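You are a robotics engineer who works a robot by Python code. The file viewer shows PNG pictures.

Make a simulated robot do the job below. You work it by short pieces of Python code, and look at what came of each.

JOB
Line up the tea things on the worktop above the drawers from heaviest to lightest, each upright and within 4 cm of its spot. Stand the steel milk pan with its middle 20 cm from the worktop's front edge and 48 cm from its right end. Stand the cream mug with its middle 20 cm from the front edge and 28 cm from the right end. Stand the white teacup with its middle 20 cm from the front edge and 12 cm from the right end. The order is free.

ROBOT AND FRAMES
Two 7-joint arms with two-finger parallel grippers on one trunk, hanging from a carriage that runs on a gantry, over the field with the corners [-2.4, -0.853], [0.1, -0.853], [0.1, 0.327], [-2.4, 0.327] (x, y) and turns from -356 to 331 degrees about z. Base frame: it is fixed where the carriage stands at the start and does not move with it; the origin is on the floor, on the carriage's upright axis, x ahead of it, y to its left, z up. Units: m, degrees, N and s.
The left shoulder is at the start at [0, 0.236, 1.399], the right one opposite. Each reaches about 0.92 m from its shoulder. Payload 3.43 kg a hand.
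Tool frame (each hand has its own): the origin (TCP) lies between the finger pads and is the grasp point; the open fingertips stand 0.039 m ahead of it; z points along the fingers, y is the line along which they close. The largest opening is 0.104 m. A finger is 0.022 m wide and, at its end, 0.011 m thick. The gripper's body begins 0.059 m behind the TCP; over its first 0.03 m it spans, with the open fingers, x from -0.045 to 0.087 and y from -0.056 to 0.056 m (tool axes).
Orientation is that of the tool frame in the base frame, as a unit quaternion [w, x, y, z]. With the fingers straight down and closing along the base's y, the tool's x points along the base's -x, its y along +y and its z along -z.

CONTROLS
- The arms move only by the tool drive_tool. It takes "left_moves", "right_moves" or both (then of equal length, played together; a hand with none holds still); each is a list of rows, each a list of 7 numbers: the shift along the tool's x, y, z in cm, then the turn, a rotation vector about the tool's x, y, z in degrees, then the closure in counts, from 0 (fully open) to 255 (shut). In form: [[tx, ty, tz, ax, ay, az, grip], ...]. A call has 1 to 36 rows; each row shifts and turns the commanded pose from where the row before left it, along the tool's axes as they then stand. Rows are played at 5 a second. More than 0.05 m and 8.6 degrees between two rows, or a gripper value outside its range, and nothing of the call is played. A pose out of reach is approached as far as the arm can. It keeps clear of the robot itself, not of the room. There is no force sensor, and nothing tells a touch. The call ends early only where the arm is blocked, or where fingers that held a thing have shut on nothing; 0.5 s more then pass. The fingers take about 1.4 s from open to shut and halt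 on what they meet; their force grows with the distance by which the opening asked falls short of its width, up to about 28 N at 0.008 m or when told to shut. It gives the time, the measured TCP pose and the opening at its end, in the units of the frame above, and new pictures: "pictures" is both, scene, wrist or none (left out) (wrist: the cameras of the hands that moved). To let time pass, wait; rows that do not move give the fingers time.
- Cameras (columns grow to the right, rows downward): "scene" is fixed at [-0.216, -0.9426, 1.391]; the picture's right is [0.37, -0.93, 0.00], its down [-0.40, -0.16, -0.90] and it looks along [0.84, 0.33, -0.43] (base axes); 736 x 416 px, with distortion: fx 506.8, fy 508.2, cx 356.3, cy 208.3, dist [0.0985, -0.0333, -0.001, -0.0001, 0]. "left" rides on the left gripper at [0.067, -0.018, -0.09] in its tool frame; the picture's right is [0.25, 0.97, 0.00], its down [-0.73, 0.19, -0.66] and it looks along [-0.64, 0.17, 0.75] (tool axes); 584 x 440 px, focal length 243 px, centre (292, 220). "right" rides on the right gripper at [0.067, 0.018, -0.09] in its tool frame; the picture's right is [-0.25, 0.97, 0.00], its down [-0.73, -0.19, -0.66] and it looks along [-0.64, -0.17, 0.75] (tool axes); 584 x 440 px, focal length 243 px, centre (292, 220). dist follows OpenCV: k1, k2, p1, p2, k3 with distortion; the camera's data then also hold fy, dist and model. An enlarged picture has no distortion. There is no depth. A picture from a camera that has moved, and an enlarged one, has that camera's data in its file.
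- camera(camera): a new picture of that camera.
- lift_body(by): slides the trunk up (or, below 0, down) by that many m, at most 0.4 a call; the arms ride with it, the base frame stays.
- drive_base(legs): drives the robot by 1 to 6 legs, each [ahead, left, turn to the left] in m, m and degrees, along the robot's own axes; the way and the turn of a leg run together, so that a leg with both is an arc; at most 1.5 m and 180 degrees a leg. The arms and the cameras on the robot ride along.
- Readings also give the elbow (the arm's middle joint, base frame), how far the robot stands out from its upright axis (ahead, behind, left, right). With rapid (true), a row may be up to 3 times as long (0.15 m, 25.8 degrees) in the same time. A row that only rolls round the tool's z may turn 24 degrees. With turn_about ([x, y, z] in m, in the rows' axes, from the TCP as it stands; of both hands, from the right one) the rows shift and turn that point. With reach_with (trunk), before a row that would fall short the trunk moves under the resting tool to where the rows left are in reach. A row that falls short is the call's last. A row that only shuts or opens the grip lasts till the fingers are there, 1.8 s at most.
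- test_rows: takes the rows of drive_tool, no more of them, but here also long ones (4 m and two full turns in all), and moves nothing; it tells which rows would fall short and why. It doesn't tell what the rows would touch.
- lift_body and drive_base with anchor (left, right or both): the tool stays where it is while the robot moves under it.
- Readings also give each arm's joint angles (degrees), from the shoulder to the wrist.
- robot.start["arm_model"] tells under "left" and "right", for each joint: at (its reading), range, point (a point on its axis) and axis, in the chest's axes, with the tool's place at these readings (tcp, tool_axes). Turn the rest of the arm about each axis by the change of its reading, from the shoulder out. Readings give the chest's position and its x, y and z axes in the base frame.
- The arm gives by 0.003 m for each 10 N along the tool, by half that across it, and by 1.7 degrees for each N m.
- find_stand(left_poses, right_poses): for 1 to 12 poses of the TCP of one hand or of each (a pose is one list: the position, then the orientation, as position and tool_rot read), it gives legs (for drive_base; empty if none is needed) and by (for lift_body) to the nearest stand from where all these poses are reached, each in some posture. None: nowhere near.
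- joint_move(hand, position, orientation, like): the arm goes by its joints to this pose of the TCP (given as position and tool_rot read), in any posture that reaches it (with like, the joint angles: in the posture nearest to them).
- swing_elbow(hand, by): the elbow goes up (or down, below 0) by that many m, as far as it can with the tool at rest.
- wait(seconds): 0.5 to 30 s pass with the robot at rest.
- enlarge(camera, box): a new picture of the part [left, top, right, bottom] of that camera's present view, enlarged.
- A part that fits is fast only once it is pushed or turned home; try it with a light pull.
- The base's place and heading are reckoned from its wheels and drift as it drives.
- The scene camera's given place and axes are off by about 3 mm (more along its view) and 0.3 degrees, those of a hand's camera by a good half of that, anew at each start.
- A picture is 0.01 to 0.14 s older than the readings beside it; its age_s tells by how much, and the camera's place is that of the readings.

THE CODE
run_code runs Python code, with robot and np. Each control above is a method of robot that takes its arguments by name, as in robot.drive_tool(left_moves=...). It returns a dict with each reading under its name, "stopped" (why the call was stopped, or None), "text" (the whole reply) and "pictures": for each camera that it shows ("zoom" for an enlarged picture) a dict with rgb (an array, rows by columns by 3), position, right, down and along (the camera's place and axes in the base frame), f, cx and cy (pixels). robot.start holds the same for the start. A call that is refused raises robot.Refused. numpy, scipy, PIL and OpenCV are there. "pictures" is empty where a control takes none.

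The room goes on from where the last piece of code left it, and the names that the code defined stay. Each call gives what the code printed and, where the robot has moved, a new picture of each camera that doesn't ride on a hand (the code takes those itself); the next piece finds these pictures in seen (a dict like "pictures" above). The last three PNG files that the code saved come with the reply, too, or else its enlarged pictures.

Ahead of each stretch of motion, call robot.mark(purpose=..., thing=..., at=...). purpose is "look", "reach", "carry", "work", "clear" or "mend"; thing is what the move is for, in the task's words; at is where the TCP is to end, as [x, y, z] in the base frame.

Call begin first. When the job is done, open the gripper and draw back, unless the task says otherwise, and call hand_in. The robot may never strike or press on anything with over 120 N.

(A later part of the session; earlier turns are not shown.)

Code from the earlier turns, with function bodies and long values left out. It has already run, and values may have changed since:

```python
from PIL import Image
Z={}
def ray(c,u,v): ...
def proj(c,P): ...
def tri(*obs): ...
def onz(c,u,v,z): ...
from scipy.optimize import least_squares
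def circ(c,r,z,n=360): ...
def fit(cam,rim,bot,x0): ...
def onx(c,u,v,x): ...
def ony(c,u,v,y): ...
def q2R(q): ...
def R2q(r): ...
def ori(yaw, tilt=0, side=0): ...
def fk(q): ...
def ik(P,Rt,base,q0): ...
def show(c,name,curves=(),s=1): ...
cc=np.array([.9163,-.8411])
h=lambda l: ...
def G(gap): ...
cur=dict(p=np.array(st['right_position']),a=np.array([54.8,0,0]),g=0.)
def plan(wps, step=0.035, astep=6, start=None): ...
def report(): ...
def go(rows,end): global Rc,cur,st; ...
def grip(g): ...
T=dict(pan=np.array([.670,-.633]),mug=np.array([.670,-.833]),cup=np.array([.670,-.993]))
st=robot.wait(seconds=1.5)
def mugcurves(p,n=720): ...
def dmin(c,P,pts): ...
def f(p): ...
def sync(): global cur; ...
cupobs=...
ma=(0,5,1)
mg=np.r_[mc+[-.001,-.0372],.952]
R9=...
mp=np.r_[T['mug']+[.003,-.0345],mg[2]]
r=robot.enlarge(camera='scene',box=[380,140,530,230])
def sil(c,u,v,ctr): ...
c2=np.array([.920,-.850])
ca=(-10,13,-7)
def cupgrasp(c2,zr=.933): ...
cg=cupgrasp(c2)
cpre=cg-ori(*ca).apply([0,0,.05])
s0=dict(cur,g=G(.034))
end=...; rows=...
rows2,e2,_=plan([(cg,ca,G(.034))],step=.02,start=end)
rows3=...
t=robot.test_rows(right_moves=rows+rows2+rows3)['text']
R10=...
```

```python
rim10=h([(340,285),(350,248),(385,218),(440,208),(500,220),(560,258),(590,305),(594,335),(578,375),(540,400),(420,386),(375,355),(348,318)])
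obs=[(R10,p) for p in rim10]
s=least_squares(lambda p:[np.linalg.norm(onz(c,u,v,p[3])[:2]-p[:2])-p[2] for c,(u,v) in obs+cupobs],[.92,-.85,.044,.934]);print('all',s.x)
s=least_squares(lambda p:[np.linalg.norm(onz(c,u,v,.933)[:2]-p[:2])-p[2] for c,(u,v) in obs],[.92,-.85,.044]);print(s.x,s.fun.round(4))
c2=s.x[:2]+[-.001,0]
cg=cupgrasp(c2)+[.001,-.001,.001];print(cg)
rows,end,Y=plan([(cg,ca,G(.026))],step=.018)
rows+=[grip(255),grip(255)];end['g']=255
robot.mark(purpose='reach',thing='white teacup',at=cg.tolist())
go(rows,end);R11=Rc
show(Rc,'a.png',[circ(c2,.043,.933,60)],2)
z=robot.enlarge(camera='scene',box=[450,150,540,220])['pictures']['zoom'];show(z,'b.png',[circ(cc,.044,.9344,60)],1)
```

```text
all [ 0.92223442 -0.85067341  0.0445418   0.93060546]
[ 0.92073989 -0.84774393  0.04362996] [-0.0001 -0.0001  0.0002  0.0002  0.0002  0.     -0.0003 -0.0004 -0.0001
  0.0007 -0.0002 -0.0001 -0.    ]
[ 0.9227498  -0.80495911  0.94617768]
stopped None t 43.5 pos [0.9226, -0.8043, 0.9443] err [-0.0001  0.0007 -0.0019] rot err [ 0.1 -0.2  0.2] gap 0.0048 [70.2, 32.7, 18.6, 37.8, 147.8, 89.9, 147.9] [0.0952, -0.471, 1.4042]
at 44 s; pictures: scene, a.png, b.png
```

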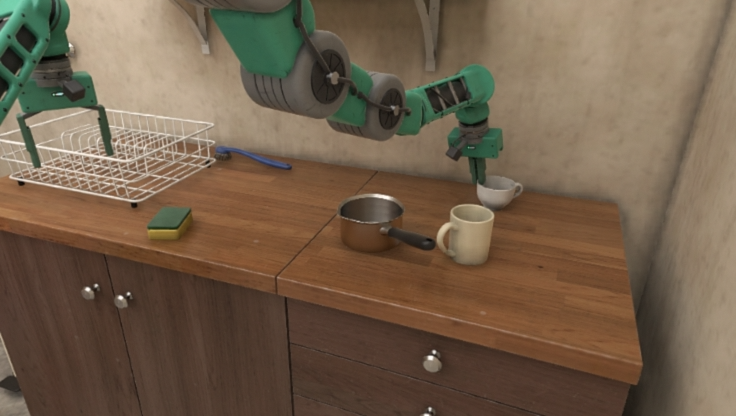

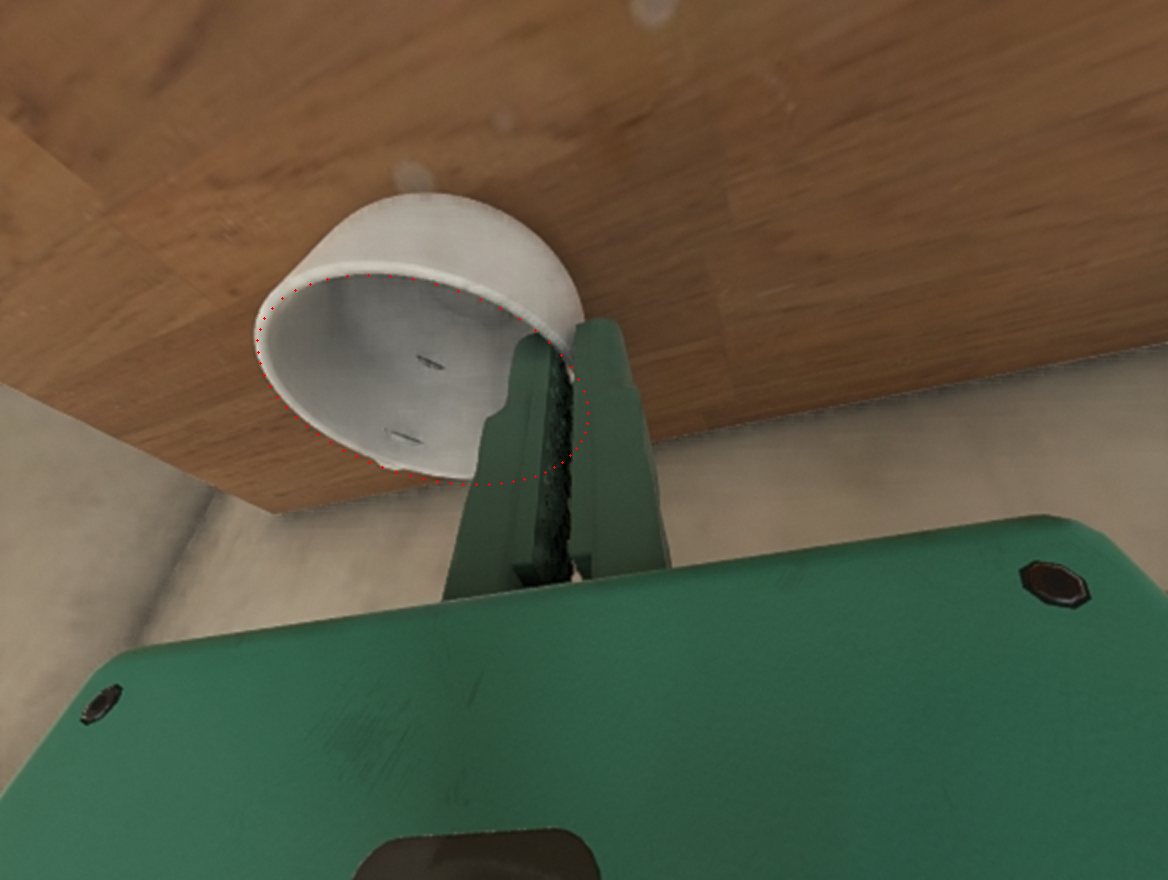

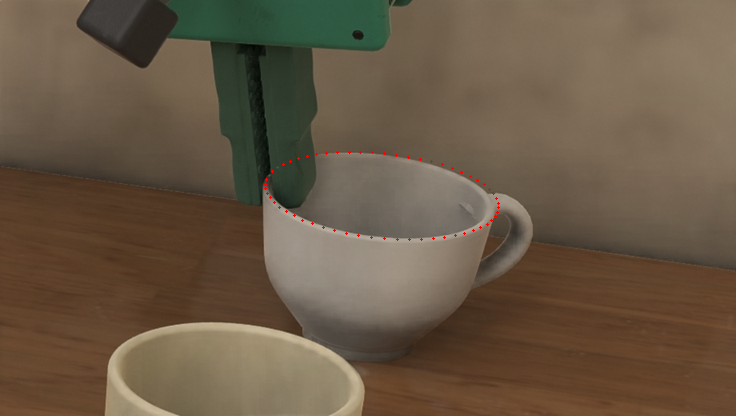

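```python
print('back right corner',onz(R10,303/2,468/2,.873),'right edge',onz(R10,2/2,293/2,.873))
cp=np.array([.672,-.949,cg[2]])
rows,end,Y=plan([(cg+[-.004,-.005,.02],ca,255),([.81,-.90,cg[2]+.028],ca,255),(cp+[.018,.003,.022],ca,255),(cp+[0,0,.009],ca,255)],step=.019)
t=robot.test_rows(right_moves=rows)['text'];print(t)
if t.startswith('every'):
    robot.mark(purpose='carry',thing='white teacup',at=cp.tolist())
    go(rows,end)
    Image.fromarray(np.hstack([R11['rgb'],Rc['rgb']])).save('a.png')
    z=robot.enlarge(camera='scene',box=[450,180,650,310])['pictures']['zoom'];show(z,'b.png',[circ([.662,-.988],.021,.873,60)],2)
```

```text
back right corner [ 1.03763475 -1.10601802  0.873     ] right edge [ 0.85341251 -1.10821795  0.873     ]
every row is in reach
stopped None t 47.7 pos [0.6713, -0.9485, 0.9524] err [-0.0007  0.0005 -0.0028] rot err [0.4 0.  0.1] gap 0.0048 [96.9, -10.4, 40.0, 71.8, 148.3, 105.0, 114.0] [0.0947, -0.4727, 1.4042]
at 48 s; pictures: scene, a.png, b.png
```

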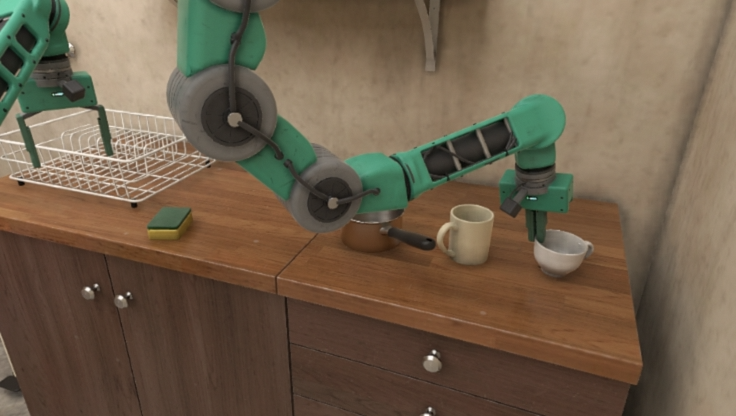

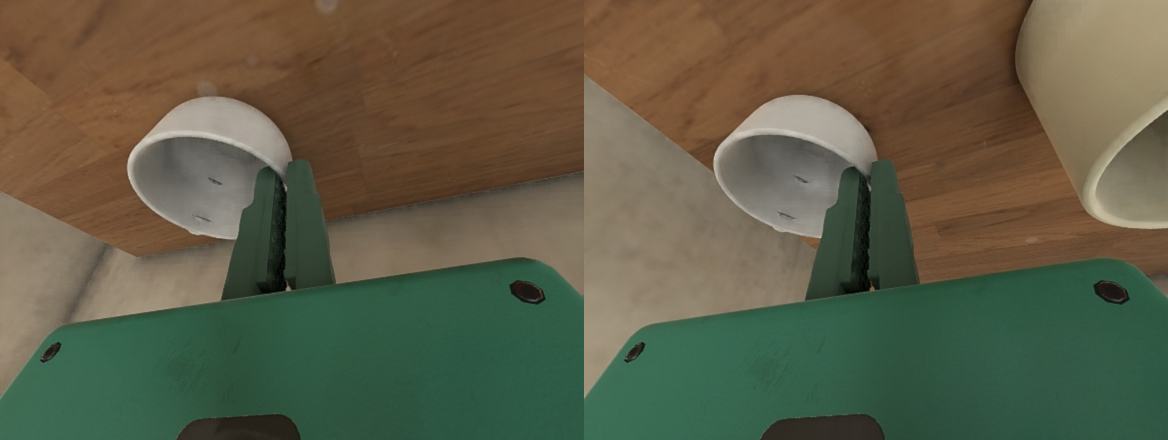

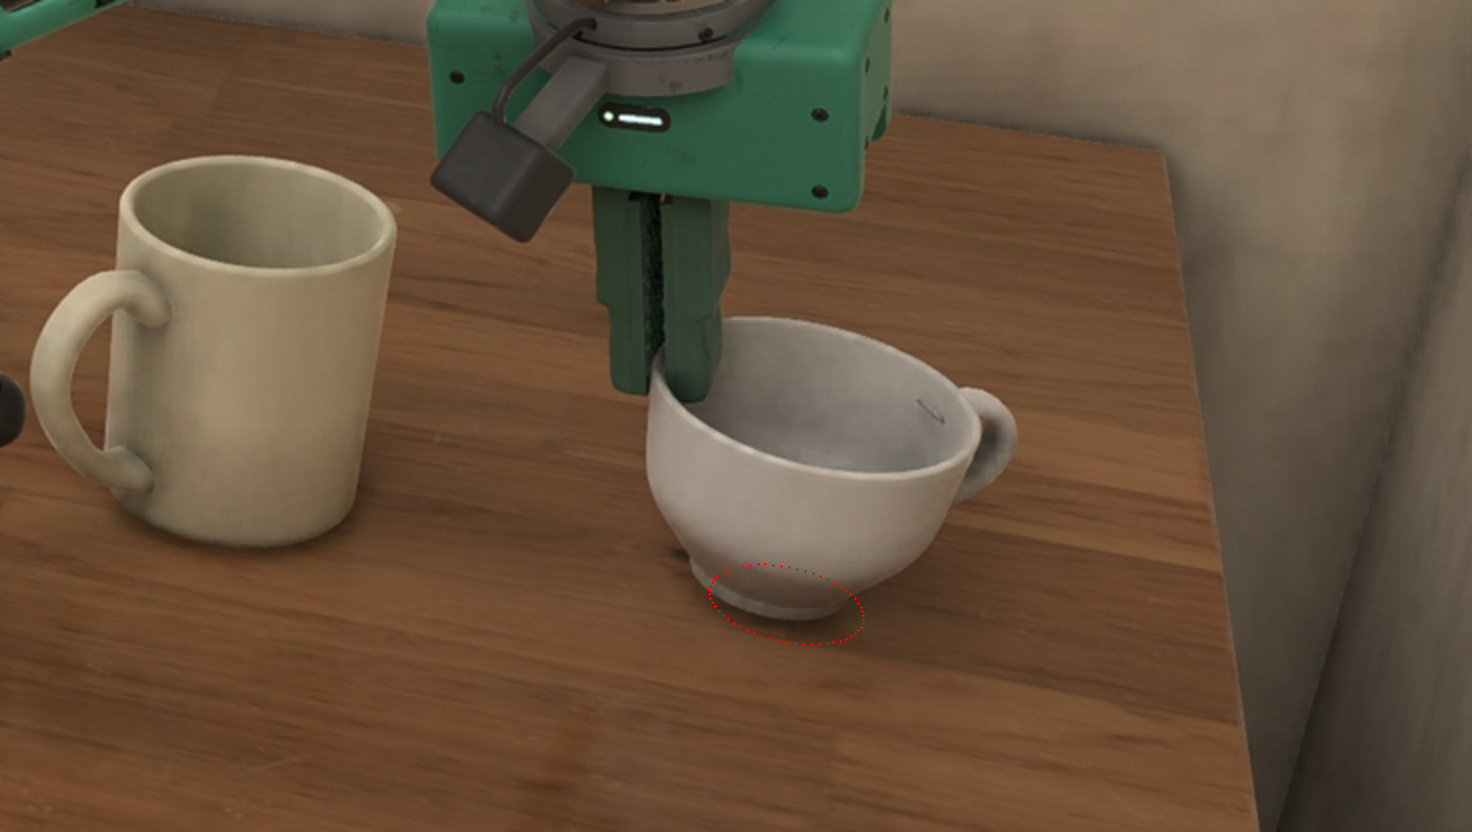

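```python
cp=cp+[-.001,-.001,.001]
rows,end,Y=plan([(cp,ca,255)],step=.006)
robot.mark(purpose='carry',thing='white teacup',at=cp.tolist())
go(rows,end)
s0=dict(cur,g=G(.032));out=np.array([.615,-.905,1.10])
rows,end,Y=plan([(cp-ori(*ca).apply([0,0,.045]),ca,G(.032)),(cp-ori(*ca).apply([0,0,.10]),(-10,15,-5),G(.09)),(out,(-10,18,0),0)],step=.028,start=s0)
t=robot.test_rows(right_moves=rows)['text'];print(t)
if t.startswith('every') and not st['stopped']:
    robot.mark(purpose='clear',thing='white teacup',at=out.tolist())
    go([grip(G(.032))]+rows,end)
show(Rc,'a.png',[],2)
zf=robot.enlarge(camera='scene',box=[320,170,620,310])['pictures']['zoom'];show(zf,'b.png',[],2)
```

```text
stopped None t 48.5 pos [0.6713, -0.9501, 0.9468] err [ 0.0003 -0.0001 -0.0004] rot err [-0.  -0.2  0.2] gap 0.0048 [97.0, -10.3, 39.3, 71.6, 148.8, 103.8, 114.4] [0.0949, -0.4727, 1.4042]
every row is in reach
stopped None t 51.7 pos [0.6145, -0.9047, 1.0982] err [-0.0005  0.0003 -0.0018] rot err [-0.   0.1  0. ] gap 0.1044 [102.2, -27.3, 59.4, 88.3, 141.6, 133.9, 97.4] [0.0947, -0.473, 1.4063]
at 52 s; pictures: scene, a.png, b.png
```

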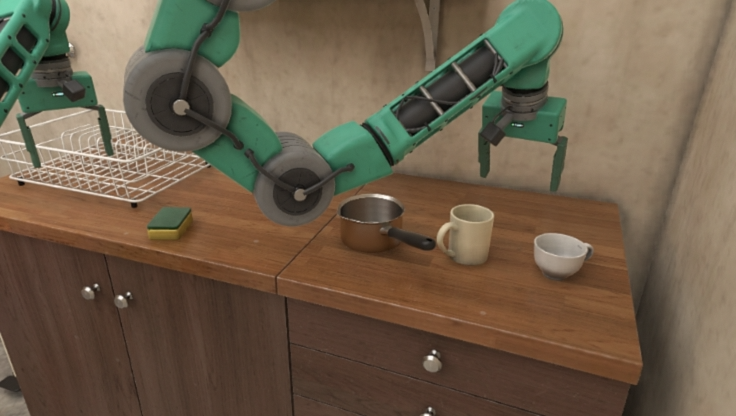

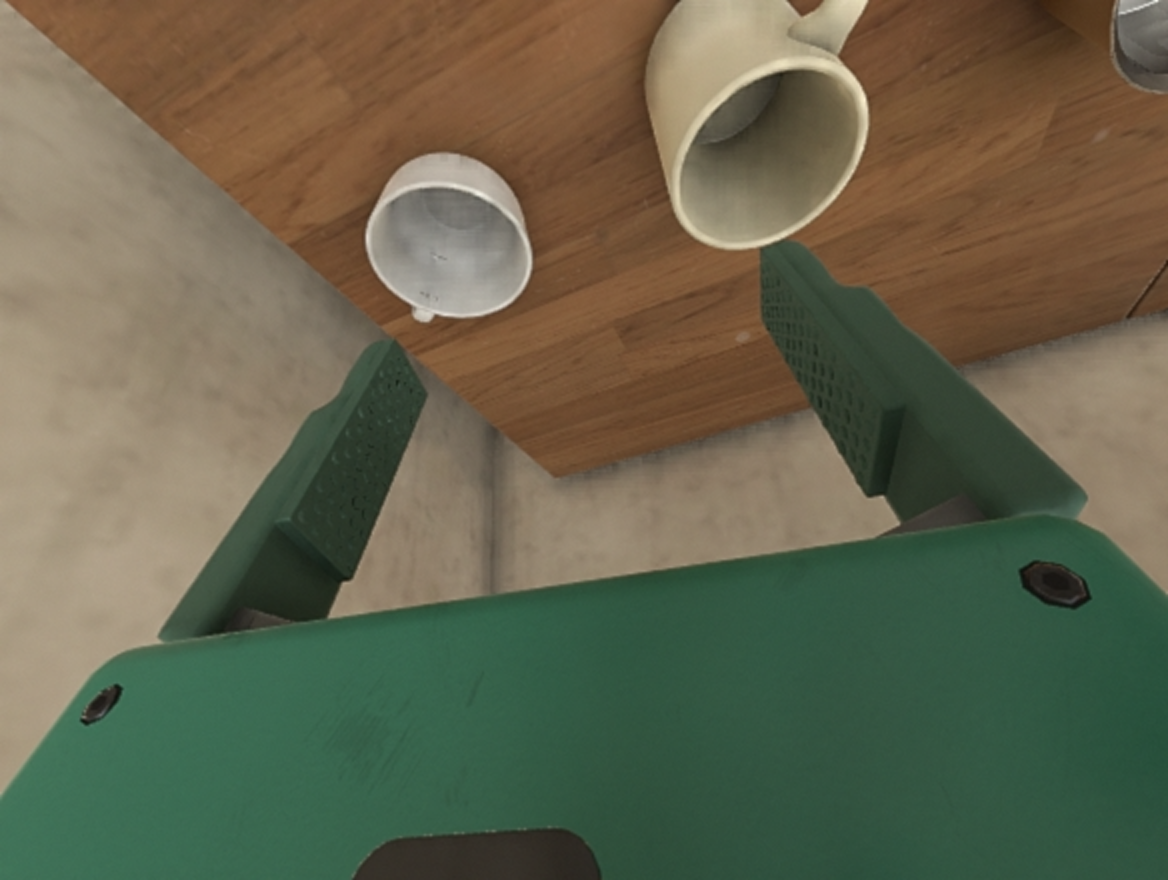

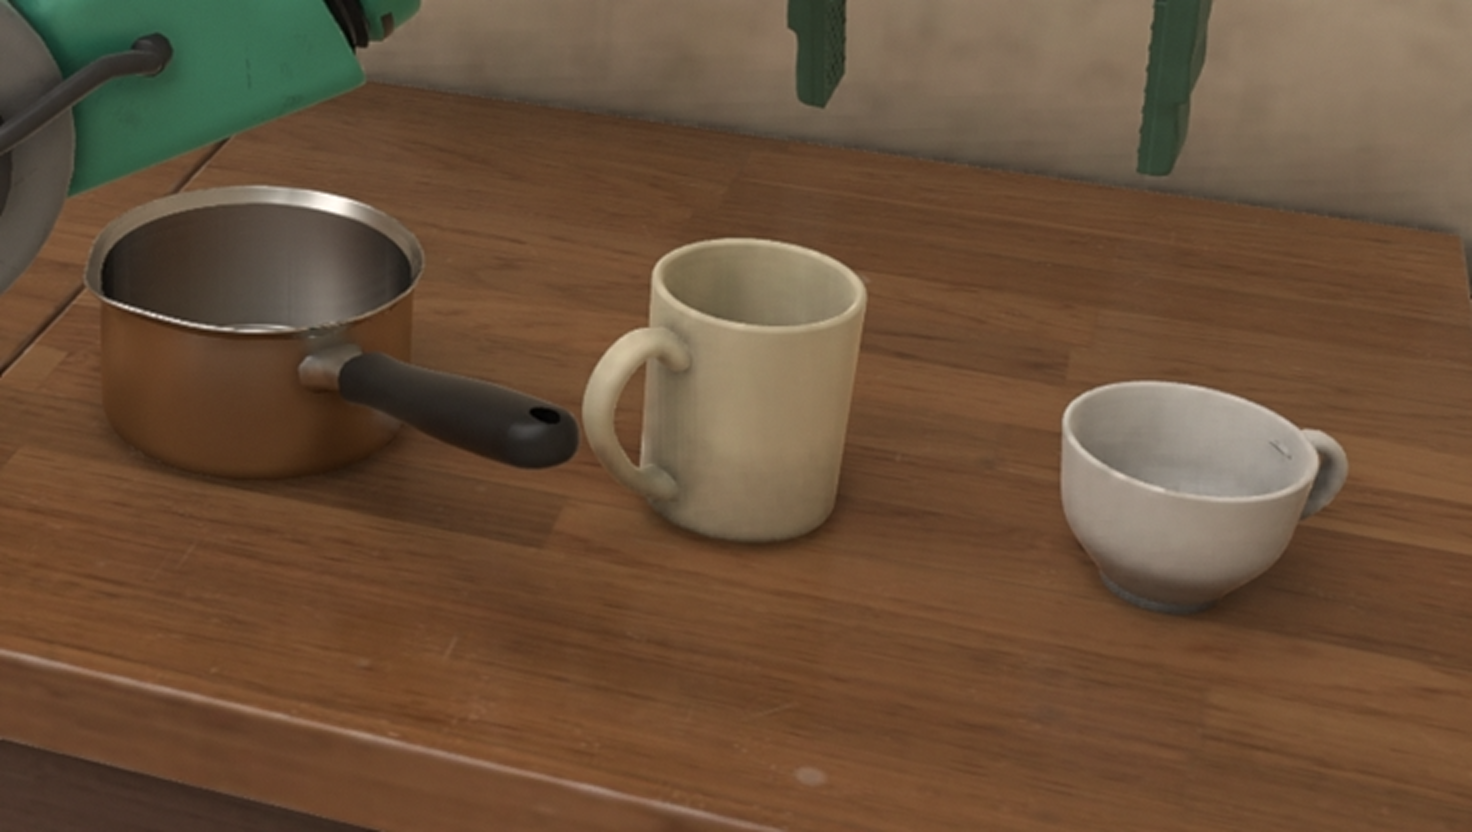

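```python
for n,zr,pts in [('pan',.942,[(425,258),(390,212),(320,190),(250,186),(170,197),(110,226),(260,334),(340,324),(405,295)]),
 ('mug',.965,[(651,275),(680,247),(745,238),(820,254),(866,295),(835,325),(775,333),(700,319)]),
 ('cup',.934,[(1063,420),(1090,389),(1160,381),(1250,401),(1318,465),(1285,497),(1220,503),(1120,478)])]:
    s=least_squares(lambda p:[np.linalg.norm(onz(zf,u,v,zr)[:2]-p[:2])-p[2] for u,v in h(pts)],np.r_[onz(zf,*np.mean(h(pts),0),zr)[:2],.05])
    print(n,'from front %.1f cm, from right end %.1f cm, r %.3f'%((s.x[0]-.463)*100,(s.x[1]+1.106)*100,s.x[2]))
```

```text
pan from front 20.6 cm, from right end 48.2 cm, r 0.069
mug from front 20.7 cm, from right end 28.1 cm, r 0.040
cup from front 20.1 cm, from right end 12.1 cm, r 0.044
at 52 s; pictures: none, as the robot has not moved
```

Request:
hand_in()

```text
Handed in.
```

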